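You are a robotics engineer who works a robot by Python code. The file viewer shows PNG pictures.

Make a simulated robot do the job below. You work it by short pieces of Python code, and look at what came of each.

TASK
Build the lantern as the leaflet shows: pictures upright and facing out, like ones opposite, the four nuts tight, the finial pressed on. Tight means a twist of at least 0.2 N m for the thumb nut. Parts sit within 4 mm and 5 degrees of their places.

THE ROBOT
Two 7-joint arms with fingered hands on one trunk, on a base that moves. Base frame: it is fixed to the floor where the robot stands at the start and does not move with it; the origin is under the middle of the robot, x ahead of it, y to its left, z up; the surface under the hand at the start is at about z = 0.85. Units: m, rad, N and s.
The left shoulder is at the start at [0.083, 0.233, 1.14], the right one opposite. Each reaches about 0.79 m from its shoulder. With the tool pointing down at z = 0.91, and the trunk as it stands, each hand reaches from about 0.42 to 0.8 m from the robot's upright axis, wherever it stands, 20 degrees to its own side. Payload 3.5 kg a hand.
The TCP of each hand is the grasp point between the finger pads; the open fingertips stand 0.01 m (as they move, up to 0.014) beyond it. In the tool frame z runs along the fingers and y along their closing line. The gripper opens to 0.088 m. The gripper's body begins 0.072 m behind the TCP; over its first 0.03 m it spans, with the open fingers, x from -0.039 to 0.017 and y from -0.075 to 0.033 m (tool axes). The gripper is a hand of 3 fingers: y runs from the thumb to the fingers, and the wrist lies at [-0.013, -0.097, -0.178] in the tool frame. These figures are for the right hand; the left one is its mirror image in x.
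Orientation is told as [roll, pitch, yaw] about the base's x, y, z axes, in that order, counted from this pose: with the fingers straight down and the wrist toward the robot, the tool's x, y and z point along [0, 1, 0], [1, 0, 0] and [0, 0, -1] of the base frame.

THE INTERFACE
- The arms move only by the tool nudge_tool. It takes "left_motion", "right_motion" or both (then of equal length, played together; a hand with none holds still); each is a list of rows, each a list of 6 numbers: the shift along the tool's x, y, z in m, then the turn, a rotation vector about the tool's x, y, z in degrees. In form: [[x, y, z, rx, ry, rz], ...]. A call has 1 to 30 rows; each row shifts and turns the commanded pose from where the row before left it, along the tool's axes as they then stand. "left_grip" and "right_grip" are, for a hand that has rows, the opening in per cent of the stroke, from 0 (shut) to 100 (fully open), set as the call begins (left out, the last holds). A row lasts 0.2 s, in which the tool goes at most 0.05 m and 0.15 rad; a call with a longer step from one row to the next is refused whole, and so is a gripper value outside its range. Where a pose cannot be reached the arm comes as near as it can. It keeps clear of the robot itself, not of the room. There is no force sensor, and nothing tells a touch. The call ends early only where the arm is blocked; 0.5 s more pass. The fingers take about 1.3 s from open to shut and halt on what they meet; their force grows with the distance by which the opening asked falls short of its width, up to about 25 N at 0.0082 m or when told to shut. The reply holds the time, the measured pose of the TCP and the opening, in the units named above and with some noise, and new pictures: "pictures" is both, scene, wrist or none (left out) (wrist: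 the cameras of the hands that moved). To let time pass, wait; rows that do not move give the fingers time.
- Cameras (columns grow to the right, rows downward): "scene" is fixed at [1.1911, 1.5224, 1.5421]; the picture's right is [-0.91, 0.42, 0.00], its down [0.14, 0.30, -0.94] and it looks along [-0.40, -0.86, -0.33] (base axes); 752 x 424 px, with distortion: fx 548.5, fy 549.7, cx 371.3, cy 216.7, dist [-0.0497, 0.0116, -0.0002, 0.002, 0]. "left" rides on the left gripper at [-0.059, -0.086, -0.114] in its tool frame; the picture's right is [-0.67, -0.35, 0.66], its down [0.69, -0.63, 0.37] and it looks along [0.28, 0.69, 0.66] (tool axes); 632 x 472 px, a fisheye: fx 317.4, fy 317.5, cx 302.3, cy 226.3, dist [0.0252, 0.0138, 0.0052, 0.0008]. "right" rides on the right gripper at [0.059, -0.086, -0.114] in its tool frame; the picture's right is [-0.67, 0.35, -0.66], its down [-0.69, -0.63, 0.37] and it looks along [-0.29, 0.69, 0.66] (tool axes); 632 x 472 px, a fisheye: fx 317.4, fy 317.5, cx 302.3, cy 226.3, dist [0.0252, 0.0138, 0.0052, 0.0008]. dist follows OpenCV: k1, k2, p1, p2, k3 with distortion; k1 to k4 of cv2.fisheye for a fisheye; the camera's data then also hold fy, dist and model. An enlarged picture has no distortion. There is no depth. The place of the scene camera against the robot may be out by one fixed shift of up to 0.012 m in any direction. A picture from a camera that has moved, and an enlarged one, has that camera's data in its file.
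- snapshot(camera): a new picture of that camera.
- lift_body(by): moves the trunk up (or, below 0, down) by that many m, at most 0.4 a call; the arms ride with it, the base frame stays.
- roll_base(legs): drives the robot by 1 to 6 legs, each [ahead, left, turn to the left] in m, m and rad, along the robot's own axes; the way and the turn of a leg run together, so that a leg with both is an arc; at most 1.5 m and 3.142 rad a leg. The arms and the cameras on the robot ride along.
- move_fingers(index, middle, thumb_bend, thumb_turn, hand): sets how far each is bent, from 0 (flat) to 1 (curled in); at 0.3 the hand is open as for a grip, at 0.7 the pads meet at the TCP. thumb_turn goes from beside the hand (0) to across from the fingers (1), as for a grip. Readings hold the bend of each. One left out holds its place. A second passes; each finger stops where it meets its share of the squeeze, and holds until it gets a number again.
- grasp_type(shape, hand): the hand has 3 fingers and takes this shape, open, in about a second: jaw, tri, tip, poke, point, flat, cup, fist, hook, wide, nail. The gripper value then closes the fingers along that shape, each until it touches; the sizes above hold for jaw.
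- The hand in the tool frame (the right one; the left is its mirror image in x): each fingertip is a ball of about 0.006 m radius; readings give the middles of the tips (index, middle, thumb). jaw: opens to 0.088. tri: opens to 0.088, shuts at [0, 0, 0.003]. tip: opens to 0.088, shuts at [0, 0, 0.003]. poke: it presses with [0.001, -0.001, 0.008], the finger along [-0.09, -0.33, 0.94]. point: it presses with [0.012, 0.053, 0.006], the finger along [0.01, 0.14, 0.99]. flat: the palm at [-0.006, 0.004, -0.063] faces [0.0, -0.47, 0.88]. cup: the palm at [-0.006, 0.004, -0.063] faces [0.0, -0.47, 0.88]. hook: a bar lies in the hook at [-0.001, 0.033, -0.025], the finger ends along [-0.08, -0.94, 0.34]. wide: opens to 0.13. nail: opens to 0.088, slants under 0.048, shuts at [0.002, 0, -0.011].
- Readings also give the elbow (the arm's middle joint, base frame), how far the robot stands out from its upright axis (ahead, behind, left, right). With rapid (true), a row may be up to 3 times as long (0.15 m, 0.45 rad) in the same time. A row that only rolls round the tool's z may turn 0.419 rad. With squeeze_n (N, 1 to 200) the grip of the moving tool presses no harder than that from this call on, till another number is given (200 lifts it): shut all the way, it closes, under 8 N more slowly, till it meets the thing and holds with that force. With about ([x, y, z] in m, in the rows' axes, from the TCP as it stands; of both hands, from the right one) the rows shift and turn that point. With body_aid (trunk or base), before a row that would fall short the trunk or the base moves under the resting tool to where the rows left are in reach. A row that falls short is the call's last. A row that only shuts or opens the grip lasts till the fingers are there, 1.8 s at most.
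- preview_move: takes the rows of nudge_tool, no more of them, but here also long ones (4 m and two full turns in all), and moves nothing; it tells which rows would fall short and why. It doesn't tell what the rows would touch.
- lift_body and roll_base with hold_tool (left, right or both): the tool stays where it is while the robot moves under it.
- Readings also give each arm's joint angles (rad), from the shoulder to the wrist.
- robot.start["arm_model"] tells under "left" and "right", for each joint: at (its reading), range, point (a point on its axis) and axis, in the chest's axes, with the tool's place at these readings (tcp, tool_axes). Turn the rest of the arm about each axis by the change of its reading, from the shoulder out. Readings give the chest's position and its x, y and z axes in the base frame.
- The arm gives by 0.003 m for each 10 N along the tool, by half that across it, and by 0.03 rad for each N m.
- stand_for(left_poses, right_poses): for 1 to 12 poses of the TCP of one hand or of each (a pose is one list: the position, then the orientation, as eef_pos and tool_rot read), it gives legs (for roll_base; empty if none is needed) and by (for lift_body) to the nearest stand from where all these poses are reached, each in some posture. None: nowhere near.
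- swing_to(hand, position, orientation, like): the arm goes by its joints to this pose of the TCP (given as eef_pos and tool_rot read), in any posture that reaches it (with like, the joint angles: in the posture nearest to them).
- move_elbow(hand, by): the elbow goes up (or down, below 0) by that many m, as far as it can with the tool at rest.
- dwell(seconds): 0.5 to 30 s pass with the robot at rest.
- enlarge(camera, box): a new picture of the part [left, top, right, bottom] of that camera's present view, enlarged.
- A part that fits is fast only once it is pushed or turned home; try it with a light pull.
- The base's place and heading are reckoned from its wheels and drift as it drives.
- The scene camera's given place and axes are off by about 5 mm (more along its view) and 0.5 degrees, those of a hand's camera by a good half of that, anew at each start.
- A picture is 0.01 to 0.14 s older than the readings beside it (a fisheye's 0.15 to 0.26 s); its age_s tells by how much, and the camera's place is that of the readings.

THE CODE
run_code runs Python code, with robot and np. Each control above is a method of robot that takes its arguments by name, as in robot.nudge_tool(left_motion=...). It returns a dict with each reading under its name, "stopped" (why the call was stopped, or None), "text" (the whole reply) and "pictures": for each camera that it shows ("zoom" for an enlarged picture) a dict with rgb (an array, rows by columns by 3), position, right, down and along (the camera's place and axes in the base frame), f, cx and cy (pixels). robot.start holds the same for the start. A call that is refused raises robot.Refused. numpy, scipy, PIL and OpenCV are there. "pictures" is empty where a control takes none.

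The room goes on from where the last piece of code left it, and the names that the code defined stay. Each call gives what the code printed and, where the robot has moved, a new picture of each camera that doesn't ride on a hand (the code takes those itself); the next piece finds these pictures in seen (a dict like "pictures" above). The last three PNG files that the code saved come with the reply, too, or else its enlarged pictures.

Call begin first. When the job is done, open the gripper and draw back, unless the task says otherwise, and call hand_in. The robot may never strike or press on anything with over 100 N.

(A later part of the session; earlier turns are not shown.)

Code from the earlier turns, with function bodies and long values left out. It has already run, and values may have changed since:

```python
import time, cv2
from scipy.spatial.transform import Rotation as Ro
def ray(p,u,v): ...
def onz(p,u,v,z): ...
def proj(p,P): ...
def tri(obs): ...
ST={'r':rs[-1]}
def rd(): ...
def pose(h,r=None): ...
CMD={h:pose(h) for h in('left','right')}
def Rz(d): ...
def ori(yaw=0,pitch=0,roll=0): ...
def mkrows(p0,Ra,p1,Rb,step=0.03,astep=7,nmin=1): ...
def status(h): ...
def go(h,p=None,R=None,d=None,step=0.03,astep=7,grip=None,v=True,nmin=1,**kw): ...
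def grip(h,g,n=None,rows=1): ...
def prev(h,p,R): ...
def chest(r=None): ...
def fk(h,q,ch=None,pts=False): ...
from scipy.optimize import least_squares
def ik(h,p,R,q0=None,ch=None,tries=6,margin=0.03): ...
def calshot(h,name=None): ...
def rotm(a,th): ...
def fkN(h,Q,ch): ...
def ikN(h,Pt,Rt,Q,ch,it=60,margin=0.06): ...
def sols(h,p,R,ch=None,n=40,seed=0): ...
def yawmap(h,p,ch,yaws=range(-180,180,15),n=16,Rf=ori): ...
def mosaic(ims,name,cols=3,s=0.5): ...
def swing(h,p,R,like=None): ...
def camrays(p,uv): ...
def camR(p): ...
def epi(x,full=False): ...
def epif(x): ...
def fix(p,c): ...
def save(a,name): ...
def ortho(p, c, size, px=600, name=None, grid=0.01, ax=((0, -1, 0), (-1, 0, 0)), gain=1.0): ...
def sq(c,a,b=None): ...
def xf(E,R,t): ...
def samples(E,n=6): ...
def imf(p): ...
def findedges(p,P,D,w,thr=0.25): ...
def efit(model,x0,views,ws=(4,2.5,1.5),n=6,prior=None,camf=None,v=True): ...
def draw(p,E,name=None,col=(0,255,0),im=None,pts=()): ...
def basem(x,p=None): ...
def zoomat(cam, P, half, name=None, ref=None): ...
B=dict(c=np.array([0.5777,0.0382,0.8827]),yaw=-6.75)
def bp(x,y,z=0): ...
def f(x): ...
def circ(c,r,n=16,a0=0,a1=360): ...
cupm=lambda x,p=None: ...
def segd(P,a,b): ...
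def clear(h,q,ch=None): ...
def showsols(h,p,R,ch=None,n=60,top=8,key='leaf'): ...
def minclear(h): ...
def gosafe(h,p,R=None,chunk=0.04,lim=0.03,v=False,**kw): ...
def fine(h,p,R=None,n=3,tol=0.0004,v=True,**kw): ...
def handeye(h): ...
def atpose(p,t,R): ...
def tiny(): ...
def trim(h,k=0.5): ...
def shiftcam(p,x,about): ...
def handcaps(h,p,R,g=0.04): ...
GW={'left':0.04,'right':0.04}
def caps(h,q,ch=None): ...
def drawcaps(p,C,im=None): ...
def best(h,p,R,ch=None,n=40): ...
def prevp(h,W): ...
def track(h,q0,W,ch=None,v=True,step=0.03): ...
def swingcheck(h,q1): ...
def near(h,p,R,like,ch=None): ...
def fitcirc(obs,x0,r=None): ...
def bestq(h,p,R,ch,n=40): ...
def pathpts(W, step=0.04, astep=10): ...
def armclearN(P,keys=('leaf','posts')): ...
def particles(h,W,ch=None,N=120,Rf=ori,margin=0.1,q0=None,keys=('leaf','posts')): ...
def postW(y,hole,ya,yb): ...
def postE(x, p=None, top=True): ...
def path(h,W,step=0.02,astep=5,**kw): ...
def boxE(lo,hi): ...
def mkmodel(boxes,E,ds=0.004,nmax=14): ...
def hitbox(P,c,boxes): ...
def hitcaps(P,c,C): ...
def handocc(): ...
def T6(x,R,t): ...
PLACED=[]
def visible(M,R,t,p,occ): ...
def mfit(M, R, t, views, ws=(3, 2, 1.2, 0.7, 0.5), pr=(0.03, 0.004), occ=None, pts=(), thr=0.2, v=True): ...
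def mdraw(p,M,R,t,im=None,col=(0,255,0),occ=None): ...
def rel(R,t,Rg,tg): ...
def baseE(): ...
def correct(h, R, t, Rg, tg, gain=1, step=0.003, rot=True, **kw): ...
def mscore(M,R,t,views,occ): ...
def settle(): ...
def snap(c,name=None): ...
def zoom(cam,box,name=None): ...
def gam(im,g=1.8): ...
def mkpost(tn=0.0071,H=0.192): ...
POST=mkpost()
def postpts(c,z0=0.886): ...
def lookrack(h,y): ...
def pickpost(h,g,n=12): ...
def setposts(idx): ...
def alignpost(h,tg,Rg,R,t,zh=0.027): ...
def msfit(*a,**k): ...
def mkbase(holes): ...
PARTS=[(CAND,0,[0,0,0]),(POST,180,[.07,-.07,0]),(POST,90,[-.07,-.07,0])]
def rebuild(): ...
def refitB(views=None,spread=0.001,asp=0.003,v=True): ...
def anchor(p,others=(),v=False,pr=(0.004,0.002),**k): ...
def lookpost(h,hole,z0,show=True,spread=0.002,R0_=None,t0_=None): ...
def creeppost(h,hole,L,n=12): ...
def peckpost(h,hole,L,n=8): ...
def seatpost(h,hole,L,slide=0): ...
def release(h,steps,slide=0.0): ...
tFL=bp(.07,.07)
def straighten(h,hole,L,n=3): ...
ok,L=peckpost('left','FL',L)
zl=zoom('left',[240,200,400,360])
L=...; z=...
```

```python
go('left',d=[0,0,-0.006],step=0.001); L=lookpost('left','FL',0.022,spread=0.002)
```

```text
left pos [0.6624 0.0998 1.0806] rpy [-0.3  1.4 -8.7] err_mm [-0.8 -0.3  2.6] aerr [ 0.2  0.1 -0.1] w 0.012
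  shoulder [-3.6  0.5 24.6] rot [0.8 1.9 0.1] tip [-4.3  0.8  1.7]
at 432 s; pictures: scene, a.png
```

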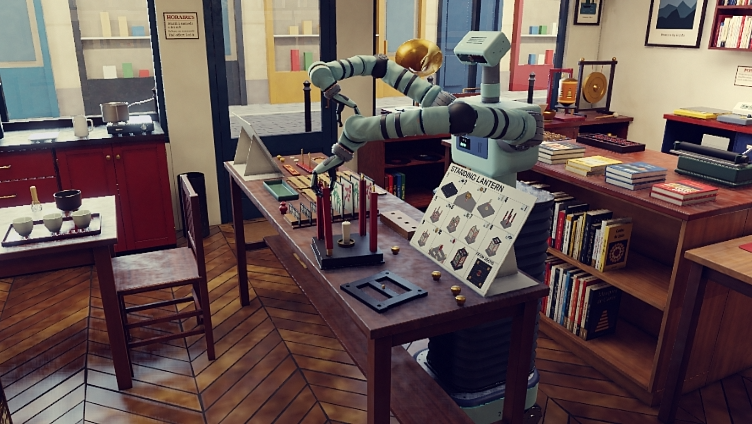

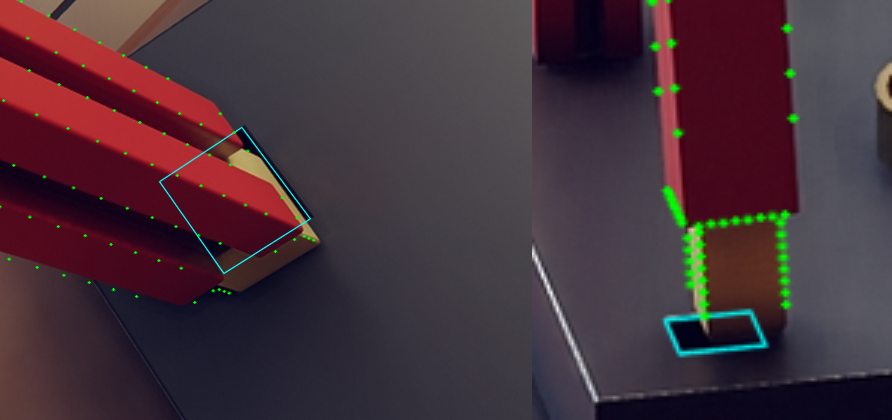

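```python
def creep2(h,hole,bias=(0,0),n=16):
    L=lookpost(h,hole,0.026,spread=0.003); bias=np.array(bias)
    for i in range(n):
        R,t,Rg,tg=L; tip=t+R@[0,0,-0.024]-tg; z=t[2]-tg[2]; e=tip[:2]-bias; eb=np.abs(Rz(-B['yaw'])[:2,:2]@e).max()
        if z<0.0215: return True,L
        if z<0.0236: d=np.array([0,0,-0.0015])
        elif z>0.0252: d=np.r_[-e*0.8,-min(0.0015,z-0.0249) if eb>0.0005 else -0.0012]
        elif eb<0.0006: d=np.r_[-e*0.3,-0.001]
        elif z<0.0247: d=np.r_[-e*0.3,0.0015]
        else: d=np.r_[-e*0.8,0]
        go(h,d=d,nmin=2,v=False); print('step',(d*1000).round(1),end='')
        L=lookpost(h,hole,z+d[2],spread=0.0015)
    return False,L
go('left',d=[0,0,0.0055],step=0.0015)
ok,L=creep2('left','FL',bias=(0.0002,0)); print(ok)
```

```text
left pos [0.6635 0.1017 1.0834] rpy [-0.3  1.4 -8.7] err_mm [ 0.3  1.6 -0.1] aerr [ 0.2  0.1 -0.1] w 0.0119
  shoulder [-5.4  0.9 27. ] rot [ 0.7  2.6 -0.3] tip [-6.4  1.1  4.1]
step [ 5.4 -0.9 -1.5]  shoulder [ 1.5  0.4 25.3] rot [0.7 2.  1.4] tip [0.6 0.7 2.3]
step [-0.3 -0.6 -0.4]  shoulder [ 1.6  0.4 25.1] rot [0.9 1.9 1.3] tip [0.8 0.8 2.1]
step [-0.4 -0.6  0. ]  shoulder [ 2.5  1.  24.5] rot [1.2 1.4 0.5] tip [1.9 1.5 1.5]
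step [-0.5 -0.4  1.5]  shoulder [ 2.5  0.9 25.8] rot [1.2 1.3 0.4] tip [1.9 1.3 2.8]
step [-1.4 -1.1 -0.9]  shoulder [ 0.7 -0.5 25.1] rot [1.3 1.3 0.5] tip [0.1 0.  2.1]
step [ 0. -0. -1.]  shoulder [ 0.5 -0.5 24.1] rot [1.3 1.3 0.4] tip [0.  0.  1.2]
step [ 0.1 -0.  -1. ]  shoulder [ 0.5 -0.4 23.6] rot [1.2 1.3 0.6] tip [-0.1  0.1  0.6]
step [ 0.   0.  -1.5]  shoulder [ 0.6 -0.1 22.3] rot [1.4 1.2 0.5] tip [ 0.1  0.5 -0.7]
step [ 0.   0.  -1.5]  shoulder [ 0.5 -0.  20.9] rot [1.4 1.2 0.5] tip [ 0.1  0.6 -2.1]
True
at 444 s; pictures: scene, a.png
```

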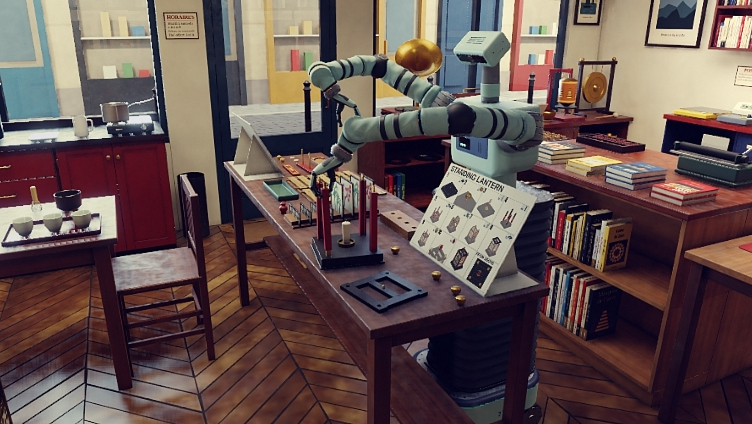

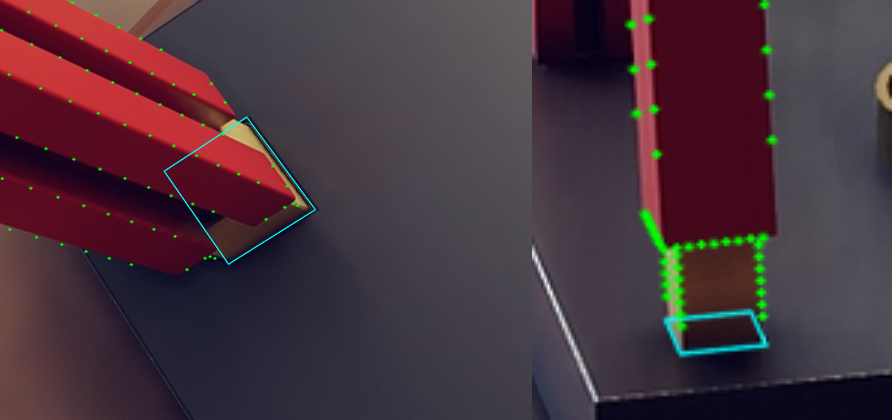

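```python
print(seatpost('left','FL',L)); refitB()
for g in (14,18,22):
    go('left',d=[0,0,-0.002],grip=g,nmin=3,v=False); print('  open',g,rd()['left_grip_width'],(np.array(rd()['left_fingertips'])[:,1]*1000).round(1),((pose('left')[0]-CMD['left'][0])*1000).round(1)); refitB()
z=zoomat('scene',tFL+[0,0,0.17],25); zl=zoom('left',[240,200,400,360]); mosaic([z['rgb'][:,200:560],zl['rgb'][100:521]],'b.png',2,1)
```

```text
left pos [0.6631 0.1005 1.0595] rpy [-0.4  1.4 -8.5] err_mm [0.3 0.6 0.2] aerr [0.2 0.1 0.1] w 0.0111
left pos [0.661  0.1004 1.0576] rpy [-0.4  1.2 -8.6] err_mm [-1.8  0.5  5.3] aerr [ 0.1 -0.2  0. ] w 0.0112
  shoulder [ 0.4  0.4 -0.9] rot [ 0.3  0.1 -0.2] tip [  0.4   0.5 -23.9]
True
base moved [-0. -0. -0.] -0.0 -> [0.574  0.0464 0.8857] -11.24
  open 14 0.0128 [ 11.2  12.  -13.8] [-1.9  1.2  1.8]
base moved [-0.  0. -0.] 0.01 -> [0.574  0.0464 0.8857] -11.23
  open 18 0.0163 [ 11.5  13.3 -13.2] [-1.5  2.2  1.1]
base moved [ 0. -0. -0.] -0.02 -> [0.574  0.0463 0.8857] -11.25
  open 22 0.0201 [ 13.9  13.3 -16.2] [-2.3  0.5  1.7]
base moved [ 0. -0. -0.] 0.0 -> [0.574  0.0463 0.8857] -11.25
at 453 s; pictures: scene, a.png, b.png
```

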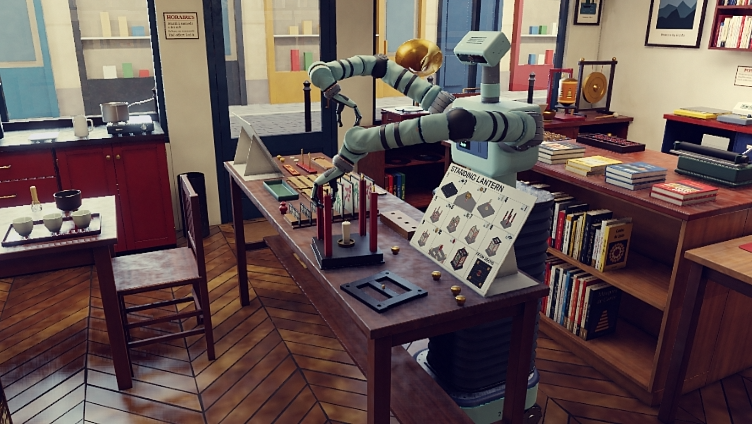

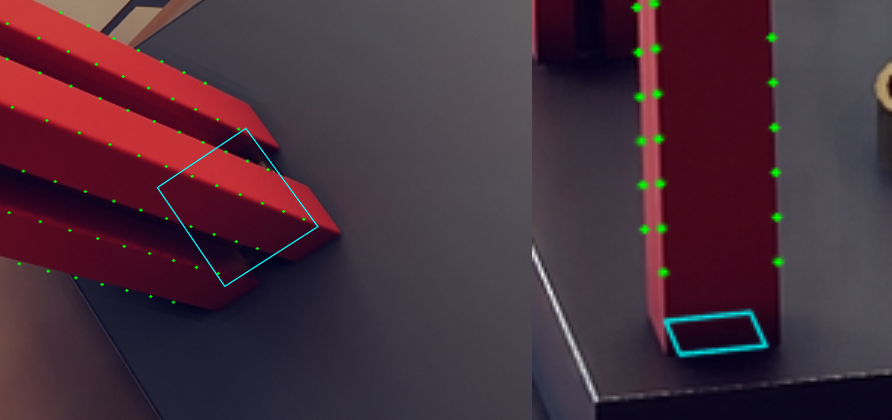

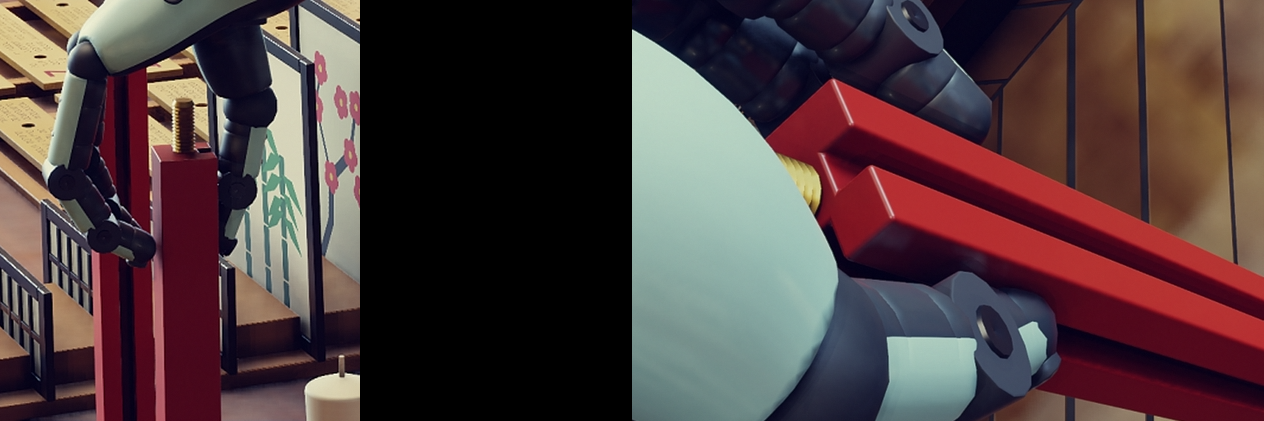

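```python
release('left',[27,34,45]); GW['left']=0.04
go('left',d=[0,0,0.09],step=0.015); PARTS.append((POST,-90,[.07,.07,0])); OPEN=[]; BASE=mkbase(OPEN); refitB()
go('left',[0.60,0.10,1.17],ori(-11))
pl=snap('left'); zl=zoomat('left',bp(0,0,0.17),150,None,pl); z2=zoomat('scene',bp(0,0,0.1),50); pla,zla=anchor(pl,[zl],v=True)
save(zl['rgb'],'a.png'); im=z2['rgb']
for m,R,t in PLACED[1:]:
    r,tt=msfit(POST,R,t,[z2,pla,zla],spread=0.0007,aspread=0.005); rel(r,tt,R,t); print('   top',(Rz(-B['yaw'])@(tt+r@[0,0,0.192]-B['c'])*1000).round(1)); im=mdraw(z2,POST,r,tt,im)
save(im,'b.png')
```

```text
open 27 0.0235 [ 16.1  15.  -18.8]
  open 34 0.0303 [ 21.2  19.7 -23.1]
  open 45 0.0404 [ 25.9  24.4 -27.3]
base moved [ 0.  0. -0.] 0.02 -> [0.574  0.0463 0.8857] -11.23
left pos [0.6606 0.1019 1.1357] rpy [-0.5  1.3 -8.6] err_mm [-2.2  2.  -0.6] aerr [ 0. -0.  0.] w 0.0404
base moved [-0.1 -0.1 -0. ] -0.03 -> [0.5739 0.0462 0.8857] -11.26
left pos [0.5978 0.1026 1.1685] rpy [  0.2   0.1 -10.9] err_mm [-2.2  2.6 -1.5] aerr [0.2 0.1 0.1] w 0.0404
anchor left [-0.07  3.42 -0.49] [26.3  0.4  4.2]
  offset mm [2.  2.1 1. ] rot deg [-0.59 -0.15  0.24]
   top [ 70.7 -65.7 193. ]
  offset mm [-1.  -1.8 -1. ] rot deg [-0.93  0.11 -4.68]
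   top [-70.8 -68.8 190.9]
  offset mm [-1.4  0.5 -0.3] rot deg [-0.77  0.5  -2.17]
   top [-70.3  73.1 191.6]
  offset mm [ 0.2 -0.6  0.5] rot deg [ 0.8  -0.64  1.41]
   top [ 68.8  66.4 192.4]
at 461 s; pictures: scene, a.png, b.png
```

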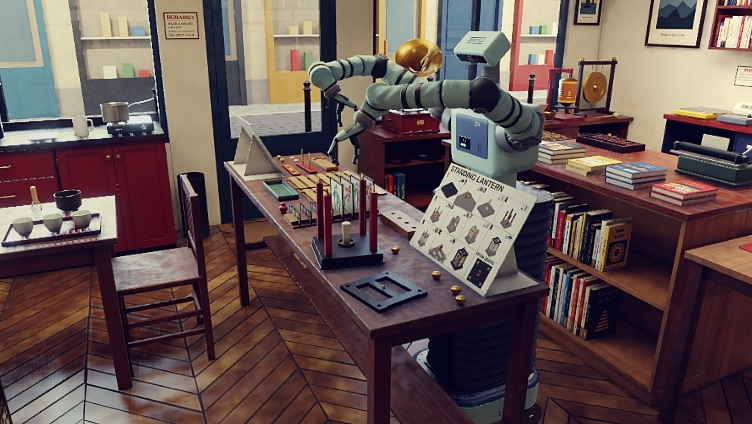

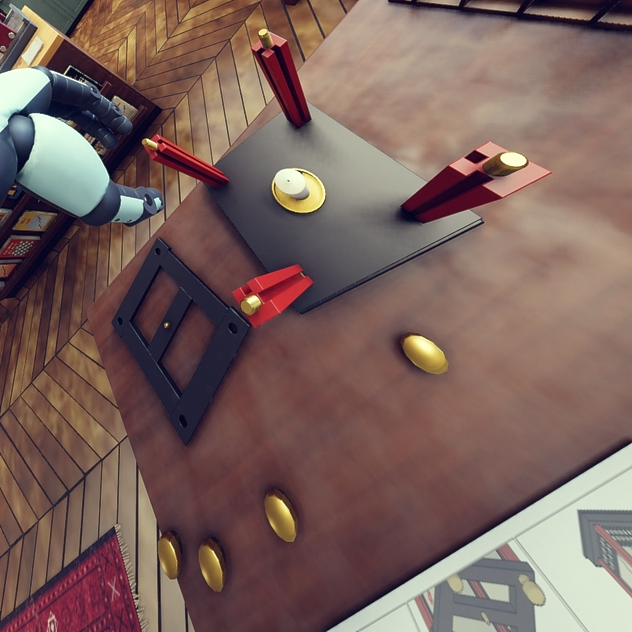

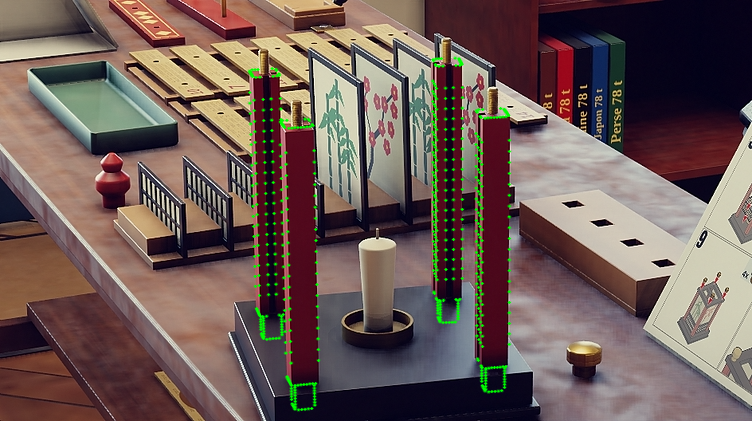

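```python
def rob(r,c): return np.sign(r)*c*np.sqrt(np.log1p((r/c)**2))
def mfit(M,R,t,views,ws=(3,2,1.2,0.7,0.5),pr=(0.03,0.004),occ=None,pts=(),thr=0.2,v=True):
    occ=handocc() if occ is None else occ; x=np.zeros(6); t=np.array(t,float); prior=np.array(pr if len(pr)==6 else [pr[0]]*3+[pr[1]]*3)
    for w in ws:
        r,tt=T6(x,R,t); Ms=[]
        for p in views:
            vis=visible(M,r,tt,p,occ); P=M['P'][vis]
            if len(P)==0: continue
            Pw=P@r.T+tt; sc=p['f']/np.median(np.linalg.norm(Pw-p['position'],axis=1))*1e-3
            q,nn,ok=findedges(p,Pw,M['D'][vis]@r.T,max(1.5,w*sc),thr)
            if ok.sum(): Ms.append((p,P[ok],q[ok],nn[ok],min(1,3/sc)))
        def res(x):
            r,tt=T6(x,R,t)
            return np.concatenate([rob(((proj(p,P@r.T+tt)-q)*nn).sum(1)*k,0.7) for p,P,q,nn,k in Ms]+[(proj(p,r@np.array(P)+tt)[0]-[u,v_])*2 for p,u,v_,P in pts]+[x/prior])
        s=least_squares(res,x,x_scale=prior,max_nfev=25); x=s.x
    if v: print('mfit n',[len(m[1]) for m in Ms],'med',np.median(np.abs(s.fun)).round(2))
    return T6(x,R,t)
def anchor(p,others=(),v=False,pr=(0.002,0.001),models=None,**k):
    if p['cam']=='scene': return [p,*others]
    models=models or [(BASE,Rz(B['yaw']),B['c'])]; occ=handocc(); x=np.zeros(6); ab=np.array(p['position']); prior=np.array([pr[0]]*3+[pr[1]]*3); vs=[p,*others]
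    for w in(4,2.5,1.5,1):
        Ms=[]
        for q in vs:
            imf(q); qq=shiftcam(q,x,ab)
            for M,R,t in models:
                vis=visible(M,R,t,qq,occ); P=M['P'][vis]@R.T+t
                if len(P)<3: continue
                sc=q['f']/np.median(np.linalg.norm(P-ab,axis=1))*1e-3
                u,nn,ok=findedges(qq,P,M['D'][vis]@R.T,max(1.5,w*sc),0.25)
                if ok.sum(): Ms.append((q,P[ok],u[ok],nn[ok],min(1,3/sc)))
        f=lambda x:np.concatenate([rob(((proj(shiftcam(q,x,ab),P)-u)*nn).sum(1)*k,0.6) for q,P,u,nn,k in Ms]+[x/prior*2])
        x=least_squares(f,x,x_scale=prior,max_nfev=20).x
    if v: print('anchor',p['cam'],np.degrees(x[:3]).round(2),(x[3:]*1000).round(1))
    return [shiftcam(q,x,ab) for q in vs]
pla,=anchor(pl,v=True); pla,zla=anchor(pl,[zl],v=True)
ia,ib=mdraw(pla,BASE,Rz(B['yaw']),B['c']),mdraw(zla,BASE,Rz(B['yaw']),B['c'])
for m,R,t in PLACED[1:]:
    r,tt=msfit(POST,R,t,[z2,pla,zla],spread=0.0005,aspread=0.005,pr=(0.01,0.001)); rel(r,tt,R,t); print('   top',(Rz(-B['yaw'])@(tt+r@[0,0,0.192]-B['c'])*1000).round(1)); ia=mdraw(pla,POST,r,tt,ia); ib=mdraw(zla,POST,r,tt,ib)
mosaic([ia,ib],'a.png',2,1); print(zl['f'],zl['cx'],zl['cy'])
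```

```text
anchor left [-0.03 -0.01  0.  ] [ 0.2 -0.3  0. ]
anchor left [-0.03 -0.02  0.02] [ 0.3 -0.4  0.1]
  offset mm [ 1.2  0.3 -0.2] rot deg [-0.14 -0.24 -0.38]
   top [ 70.2 -69.1 191.8]
  offset mm [ 0.  -1.8 -1.4] rot deg [-0.26  0.13 -0.48]
   top [-69.4 -70.8 190.6]
  offset mm [-0.3 -0.3 -1.2] rot deg [-0.13 -0.    1.43]
   top [-70.4  70.  190.8]
  offset mm [0.5 0.8 0.5] rot deg [ 0.21 -0.39  0.47]
   top [ 69.2  69.9 192.5]
241.0 115.0 115.0
at 461 s; pictures: a.png
```

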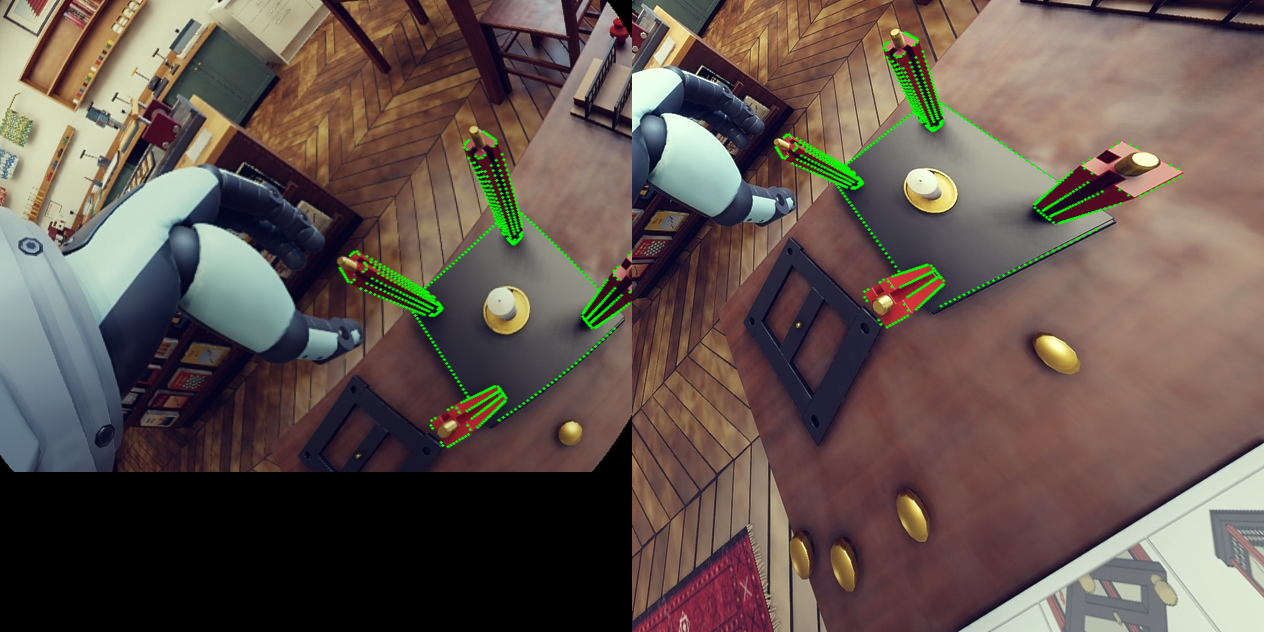

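```python
go('left',[0.52,0.30,1.25],ori(0))
q1=near('right',[0.52,-0.30,1.2],ori(0),[1.72,1.25,-1.2,1.87,1.99,-1.7,1.6])
if swingcheck('right',q1)>0.05:
    swing('right',[0.52,-0.30,1.2],ori(0),like=q1)
    grip('right',20,n=6); GW['right']=0.018
    go('right',[0.60,-0.2,1.2],ori(-19))
    z=zoomat('scene',pose('right')[0]+[-0.05,0.02,0.09],40)
    p,R=pose('right'); im=ortho(z,p+R@[0,-0.05,-0.09],0.26,650,ax=(-R[:,1],R[:,2]),gain=1.4)
    for k in range(-3,9):
        cv2.line(im,(int(325+(k*0.02-0.05)*2500),0),(int(325+(k*0.02-0.05)*2500),650),(0,255,0) if k==0 else (90,160,90),1)
    for k in range(0,11): cv2.line(im,(0,int(325+(0.09-k*0.02)*2500)),(650,int(325+(0.09-k*0.02)*2500)),(0,255,0) if k==0 else (90,160,90),1)
    save(im,'a.png'); print(rd()['right_fingertips'], ray(z,376,210)[1]@R)
```

```text
left pos [0.52   0.3014 1.2501] rpy [-0.1  0.2 -0.1] err_mm [0.  1.4 0.1] aerr [-0.1  0.2 -0.1] w 0.0404
near [ 1.55  1.45 -1.1   1.82  1.87 -1.53  1.23] 0.0 [ 0.2  -0.48  1.32]
swing (0.127, 'chest', 'upper') tcp box [ 0.41 -0.3   1.2 ] [ 0.63 -0.14  1.35]
right pos [ 0.5192 -0.2999  1.2005] rpy [ 0.2  0.  -0.1] err_mm [-0.8  0.1  0.5] aerr [ 0.2 -0.  -0.1] w 0.0402 [1.539, 1.463, -1.103, 1.838, 1.868, -1.522, 1.236] [0.1965, -0.4866, 1.3215]
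right pos [ 0.5193 -0.3001  1.2005] rpy [-0.2  0.2 -0.1] err_mm [-0.7 -0.1  0.5] aerr [-0.2  0.2 -0.1] w 0.0187 [0.62, 0.62, 0.62, 1.0]
right pos [ 0.5997 -0.1983  1.2009] rpy [ -0.2   0.3 -18.7] err_mm [-0.3  1.7  0.9] aerr [-0.1  0.3  0.3] w 0.0192
[[0.0066, 0.0155, 0.003], [-0.0074, 0.015, 0.0031], [-0.0003, -0.0148, 0.001]] [-0.9898 -0.0285  0.1396]
at 471 s; pictures: scene, a.png
```

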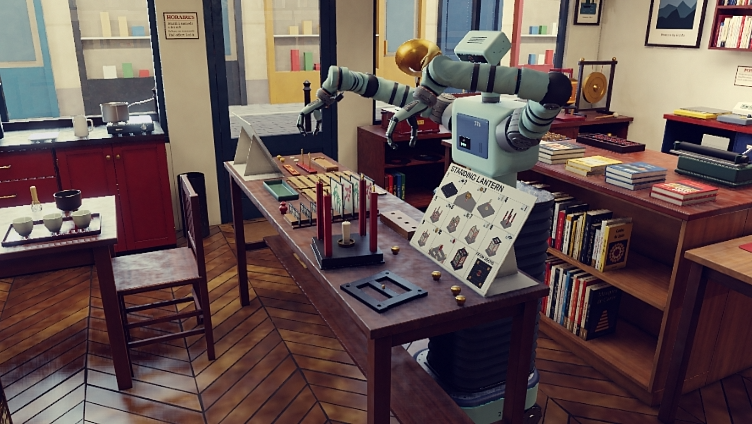

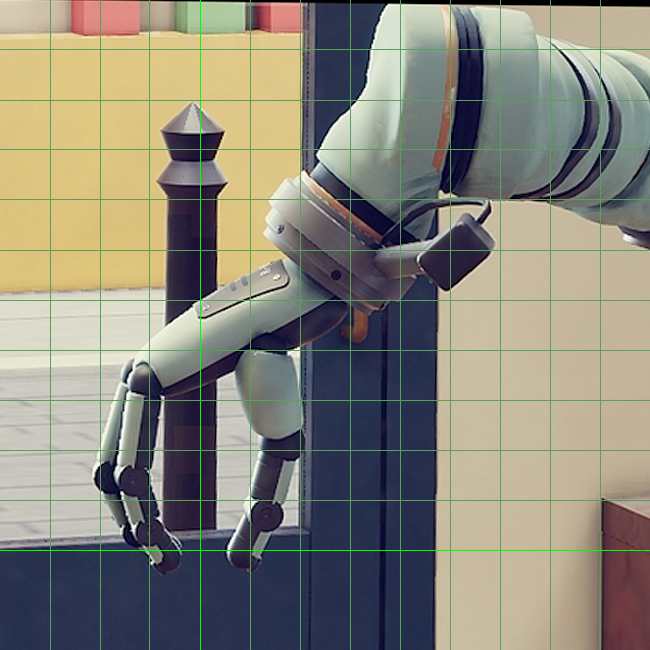

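```python
path('right',[([0.629,-0.313,1.1],ori(0)),([0.629,-0.313,0.95],ori(0))],step=0.03)
pr=snap('right'); z1=zoomat('right',[0.62,-0.313,0.89],110,'a.png',pr); z2=zoomat('scene',[0.60,-0.29,0.89],18,'b.png')
z3=zoomat('right',[0.629,-0.255,0.90],35,'c.png',pr)
```

```text
[1.37, 1.152, -1.121, 1.382, 1.621, -1.274, 0.956] ('chest', ('upper', 0.138)) 0.0192
   [1.129, 1.023, -1.157, 1.307, 1.319, -0.983, 0.953] ('panels', ('cam', 0.084)) 0.0192
right pos [ 0.6294 -0.3137  0.9499] rpy [ 0.2 -0.1 -0.1] err_mm [ 0.4 -0.7 -0.1] aerr [ 0.2 -0.1 -0.1] w 0.0192
at 475 s; pictures: scene, a.png, b.png, c.png
```

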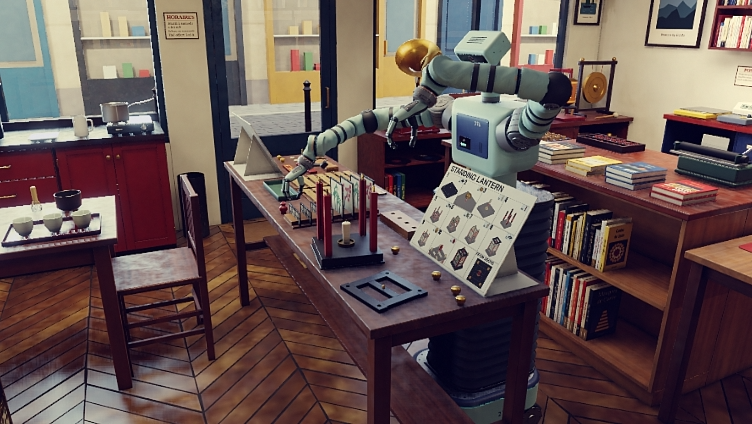

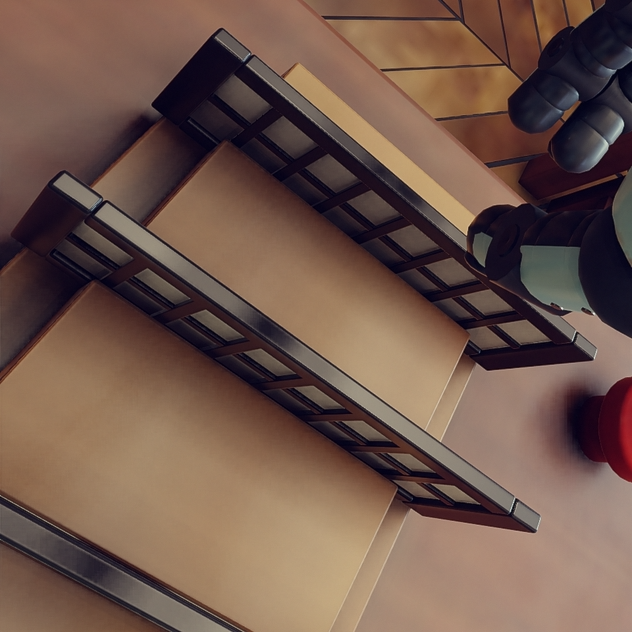

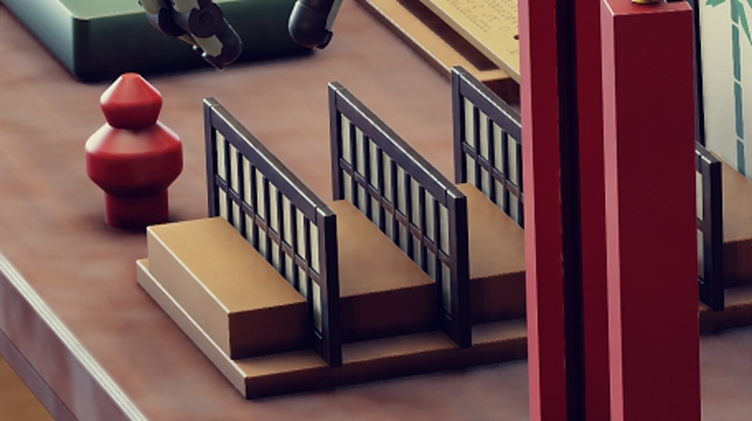

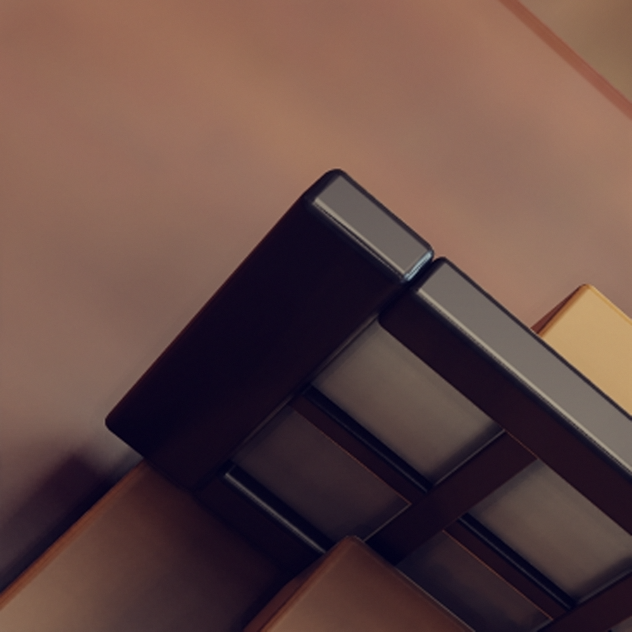

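```python
zt=0.9075
A_=[onz(z3,u,v,zt) for u,v in((340,167),(303,198),(434,250),(402,286))]; print(np.array(A_),np.linalg.norm(A_[0]-A_[1]),np.linalg.norm(A_[2]-A_[3]))
for k,o in dict(tp=[(z1,219,28),(z2,329,211)],tm=[(z1,594,354),(z2,210,99)],bp=[(z1,152,104),(z2,342,364)],l2p=[(z1,58,175),(z2,461,194)],l2m=[(z1,537,525),(z2,336,83)]).items(): print(k,tri(o))
def mkplate(H,w=0.064,th=0.002,fr=0.009):
    E=boxE([-th,-w,0],[th,w,H])
    for s in(-1,1): E+=[([s*th,-w+fr,0.006],[s*th,-w+fr,H-0.006]),([s*th,w-fr,0.006],[s*th,w-fr,H-0.006])]
    return mkmodel([([-th,-w,0],[th,w,H])],E,0.002,24)
LAT=mkplate(0.05); PAN=mkplate(0.138)
R,t=msfit(LAT,Rz(-0.4),[0.6295,-0.3135,0.8575],[z1,z2,z3,pr],spread=0.001,aspread=0.01); print(t,np.degrees(Ro.from_matrix(R).as_rotvec()),t+R@[0,0,0.05])
mosaic([mdraw(z1,LAT,R,t),mdraw(z3,LAT,R,t)],'a.png',2,1)
```

```text
[[ 0.6334 -0.2483  0.9075]
 [ 0.6298 -0.2482  0.9075]
 [ 0.6332 -0.2565  0.9075]
 [ 0.6295 -0.2567  0.9075]] 0.0035311269373564827 0.0036259572118584093
tp (array([ 0.6308, -0.2478,  0.9095]), [0.0006, 0.0006])
tm (array([ 0.629 , -0.376 ,  0.9082]), [0.001, 0.001])
bp (array([ 0.629 , -0.2481,  0.8591]), [0.0007, 0.0007])
l2p (array([ 0.5884, -0.2476,  0.9087]), [0.0007, 0.0007])
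l2m (array([ 0.5866, -0.376 ,  0.9077]), [0.0011, 0.0011])
[ 0.6296 -0.3121  0.8588] [-0.1532  0.9335 -0.2735] [ 0.6304 -0.312   0.9088]
at 475 s; pictures: a.png
```

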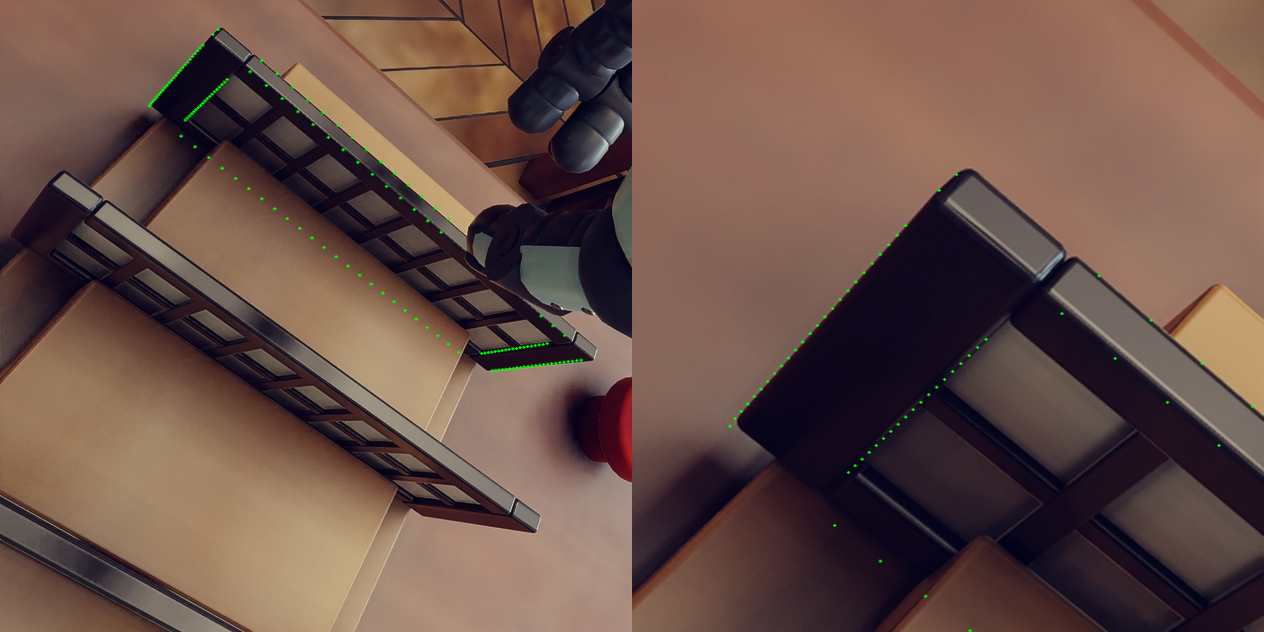

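```python
go('right',[0.6298,-0.3118,0.901],ori(-0.4),step=0.012)
grip('right',0,n=5); print(rd()['right_fingertips']); za=zoomat('scene',[0.62,-0.31,0.91],18)
go('right',d=[0,0,0.04],step=0.004); print(rd()['right_fingertips'])
zb=zoomat('scene',[0.62,-0.31,0.93],18); z1=zoomat('right',[0.63,-0.312,0.92],110,'b.png')
mosaic([za['rgb'][:,130:600],zb['rgb'][:,130:600]],'a.png',2,1)
```

```text
right pos [ 0.6311 -0.3112  0.9017] rpy [ 0.2 -0.1 -0.1] err_mm [1.3 0.6 0.7] aerr [ 0.2 -0.1  0.3] w 0.0192
right pos [ 0.631  -0.3111  0.902 ] rpy [ 0.2 -0.2 -0.1] err_mm [1.2 0.7 1. ] aerr [ 0.2 -0.2  0.3] w 0.0001 [0.68, 0.7, 0.69, 1.0]
[[0.0078, 0.0054, 0.0042], [-0.0073, 0.0066, 0.0035], [-0.0001, -0.0073, 0.0019]]
right pos [ 0.6305 -0.3113  0.9406] rpy [ 0.2 -0.2 -0.2] err_mm [ 0.7  0.5 -0.4] aerr [ 0.2 -0.2  0.2] w 0.0001
[[0.0077, 0.0053, 0.0033], [-0.0073, 0.0066, 0.0035], [-0.0001, -0.0073, 0.0019]]
at 481 s; pictures: scene, b.png, a.png
```

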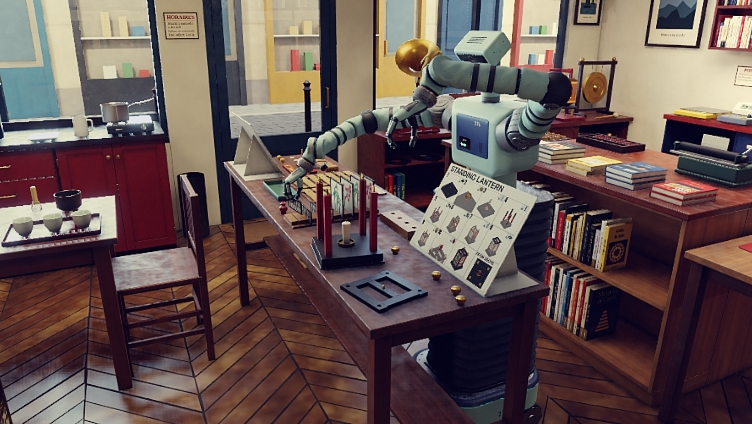

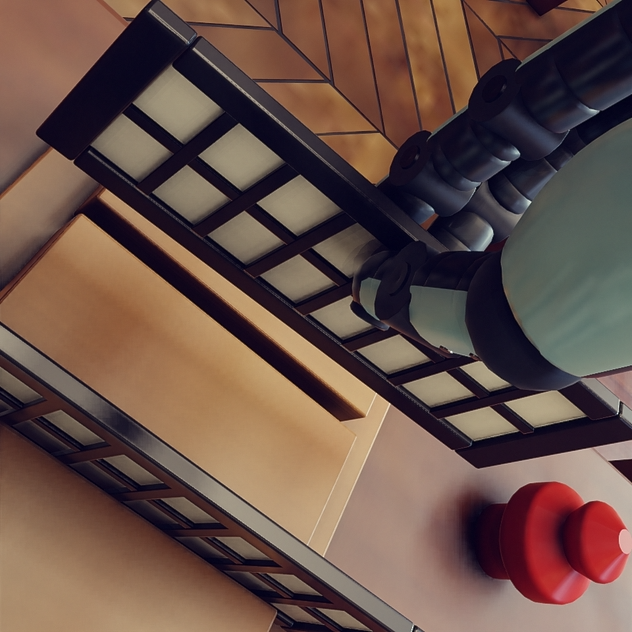

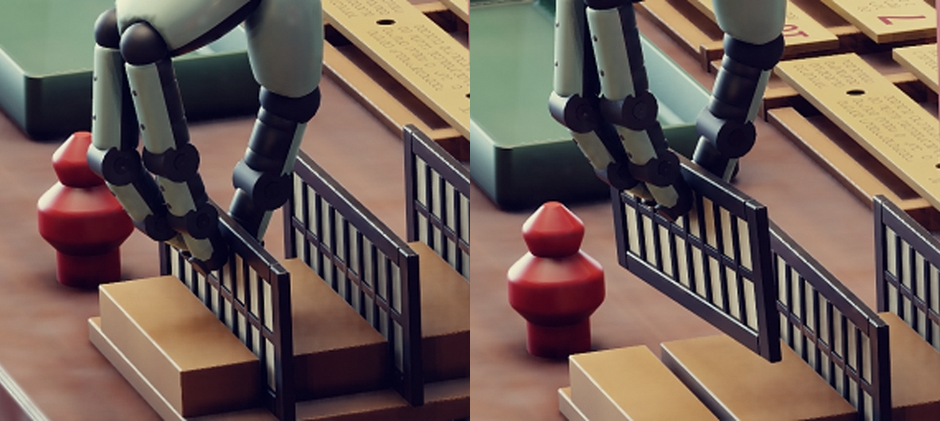

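```python
def mkplate(H,w=0.064,th=0.0019,fr=0.0088,rail=0.006):
    E=boxE([-th,-w,0],[th,w,H])
    for s in(-1,1): E+=[([s*th,-w+fr,rail],[s*th,-w+fr,H-rail]),([s*th,w-fr,rail],[s*th,w-fr,H-rail]),([s*th,-w+fr,rail],[s*th,w-fr,rail]),([s*th,-w+fr,H-rail],[s*th,w-fr,H-rail])]
    M=mkmodel([([-th,-w,0],[th,w,H])],E,0.002,24); M['H']=H; return M
LAT=mkplate(0.05); PAN=mkplate(0.138)
def handocc():
    C=[]
    for h in('left','right'):
        p,R=pose(h); s=1 if h=='right' else -1; F=np.array(rd()[h+'_fingertips']); T_=lambda v:p+R@np.array(v)
        for k in(0,1):
            kn=[s*(0.012,-0.013)[k],0.028+F[k,1]*0.5,-0.03]; C+=[(T_(F[k]),T_(kn),0.008),(T_(kn),T_([kn[0],0.025,-0.07]),0.009)]
        kn=[0,-0.022+F[2,1]*0.6,-0.04]; C+=[(T_(F[2]),T_(kn),0.009),(T_(kn),T_([0,-0.03,-0.08]),0.014),(T_([0,0.02,-0.07]),T_([-0.01*s,-0.04,-0.105]),0.02),(T_([-0.012*s,-0.062,-0.125]),T_([-0.013*s,-0.097,-0.178]),0.036)]
    return C
def fitplate(M,R,t,views,gp,tilts=(0,),spread=0.001,asp=0.01,n=200):
    occ=handocc(); best=None
    for a in tilts:
        dR=Ro.from_rotvec(R[:,1]*np.radians(a)).as_matrix()
        r,tt=msfit(M,dR@R,gp+dR@(t-gp),views,spread=spread,aspread=asp,n=n,top=2,pr=(0.05,0.004),occ=occ); s=mscore(M,r,tt,views,occ)
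        if best is None or s>best[0]: best=(s,r,tt,a)
    print('  score',round(float(best[0]),2),'start',best[3]); return best[1:3]
def inhand(h,R,t): p,Rh=pose(h); return Rh.T@R,Rh.T@(t-p)
def fromhand(h,G,cmd=False): p,Rh=CMD[h] if cmd else pose(h); return Rh@G[0],p+Rh@G[1]
pr=snap('right'); p=pose('right')[0]
R,t=fitplate(LAT,Rz(-0.4),p+[0,0,-0.0425],[z1,zb,pr],p+[0,0,-0.003],tilts=(5,9,13))
print(t-p,np.degrees(Ro.from_matrix(R).as_rotvec())); G=inhand('right',R,t)
mosaic([mdraw(z1,LAT,R,t)[:500],mdraw(zb,LAT,R,t)[:,130:600]],'a.png',2,1)
```

```text
score 1.29 start 5
[-0.0036 -0.0016 -0.042 ] [-1.4261  3.4415  1.2383]
at 481 s; pictures: a.png
```

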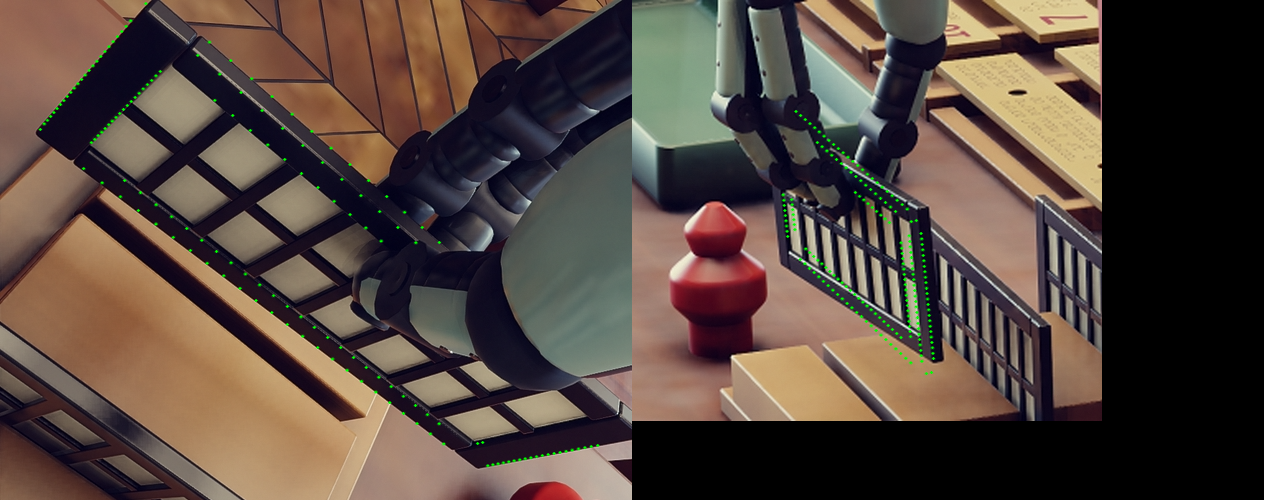

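```python
def pnp(R,t,pts,pr=(0.3,0.02)):
    prior=np.array([pr[0]]*3+[pr[1]]*3)
    def f(x):
        r,tt=T6(x,R,t); return np.concatenate([(proj(p,r@np.array(P)+tt)[0]-[u,v])/p['f']*np.linalg.norm(tt-p['position'])*1e3 for p,u,v,P in pts]+[x/prior*0.3])
    s=least_squares(f,np.zeros(6),x_scale=prior); print('  pnp res mm',s.fun[:-6].round(1)); return T6(s.x,R,t)
w,th=0.064,0.0019
pts=[(z1,37,133,[-th,w,0]),(z1,477,468,[-th,-w,0]),(z1,190,40,[0,w-.0088,.05]),(z1,619,410,[0,-w+.0088,.05]),(zb,424,208,[0,w,.05]),(zb,436,360,[0,w,0]),(zb,278,263,[th,-w,0])]
R,t=pnp(R,t,pts); print(t-p,np.degrees(Ro.from_matrix(R).as_rotvec()))
R,t=mfit(LAT,R,t,[z1,zb,pr],ws=(1,0.7,0.5)); print(t-p,np.degrees(Ro.from_matrix(R).as_rotvec())); G=inhand('right',R,t)
mosaic([mdraw(z1,LAT,R,t)[:500],mdraw(zb,LAT,R,t)[:,130:600]],'a.png',2,1)
```

```text
pnp res mm [-1.3 -0.1 -1.3 -2.   1.   1.9 -0.9 -0.3 -0.9 -0.3 -0.8  0.6  1.2 -2.8]
[-0.0038 -0.001  -0.041 ] [0.7395 1.7141 3.1388]
mfit n [149, 144, 161] med 0.41
[-0.0046 -0.001  -0.0401] [-0.1662  3.3176  2.9436]
at 481 s; pictures: a.png
```

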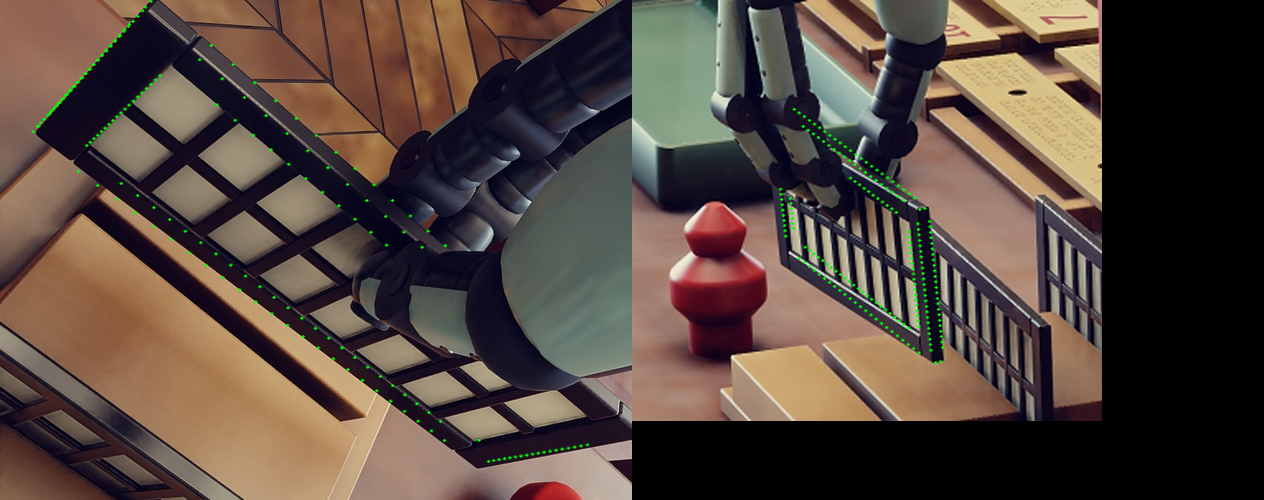

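```python
za=zoomat('right',t+R@[0,0.064,0.025],40,None,pr); zc=zoomat('right',t+R@[0,-0.064,0.025],40,None,pr); zb2=zoomat('scene',[0.62,-0.31,0.93],18)
R1,t1=pnp(R,t,pts[:4]); R1,t1=mfit(LAT,R1,t1,[z1,za,zc,pr],ws=(1.5,1,0.7,0.5),pr=(0.1,0.01)); print(t1-p,np.degrees(Ro.from_matrix(R1).as_rotvec()))
mosaic([mdraw(z,LAT,R1,t1) for z in(za,z1,zc)],'a.png',3,0.75); save(mdraw(zb2,LAT,R1,t1),'b.png')
```

```text
pnp res mm [-0.  -0.1  0.1  0.1  0.   0.1 -0.1 -0.1]
mfit n [148, 49, 21, 141] med 0.26
[-0.0043 -0.0014 -0.0406] [-0.7824  3.1565  1.9204]
at 481 s; pictures: a.png, b.png
```

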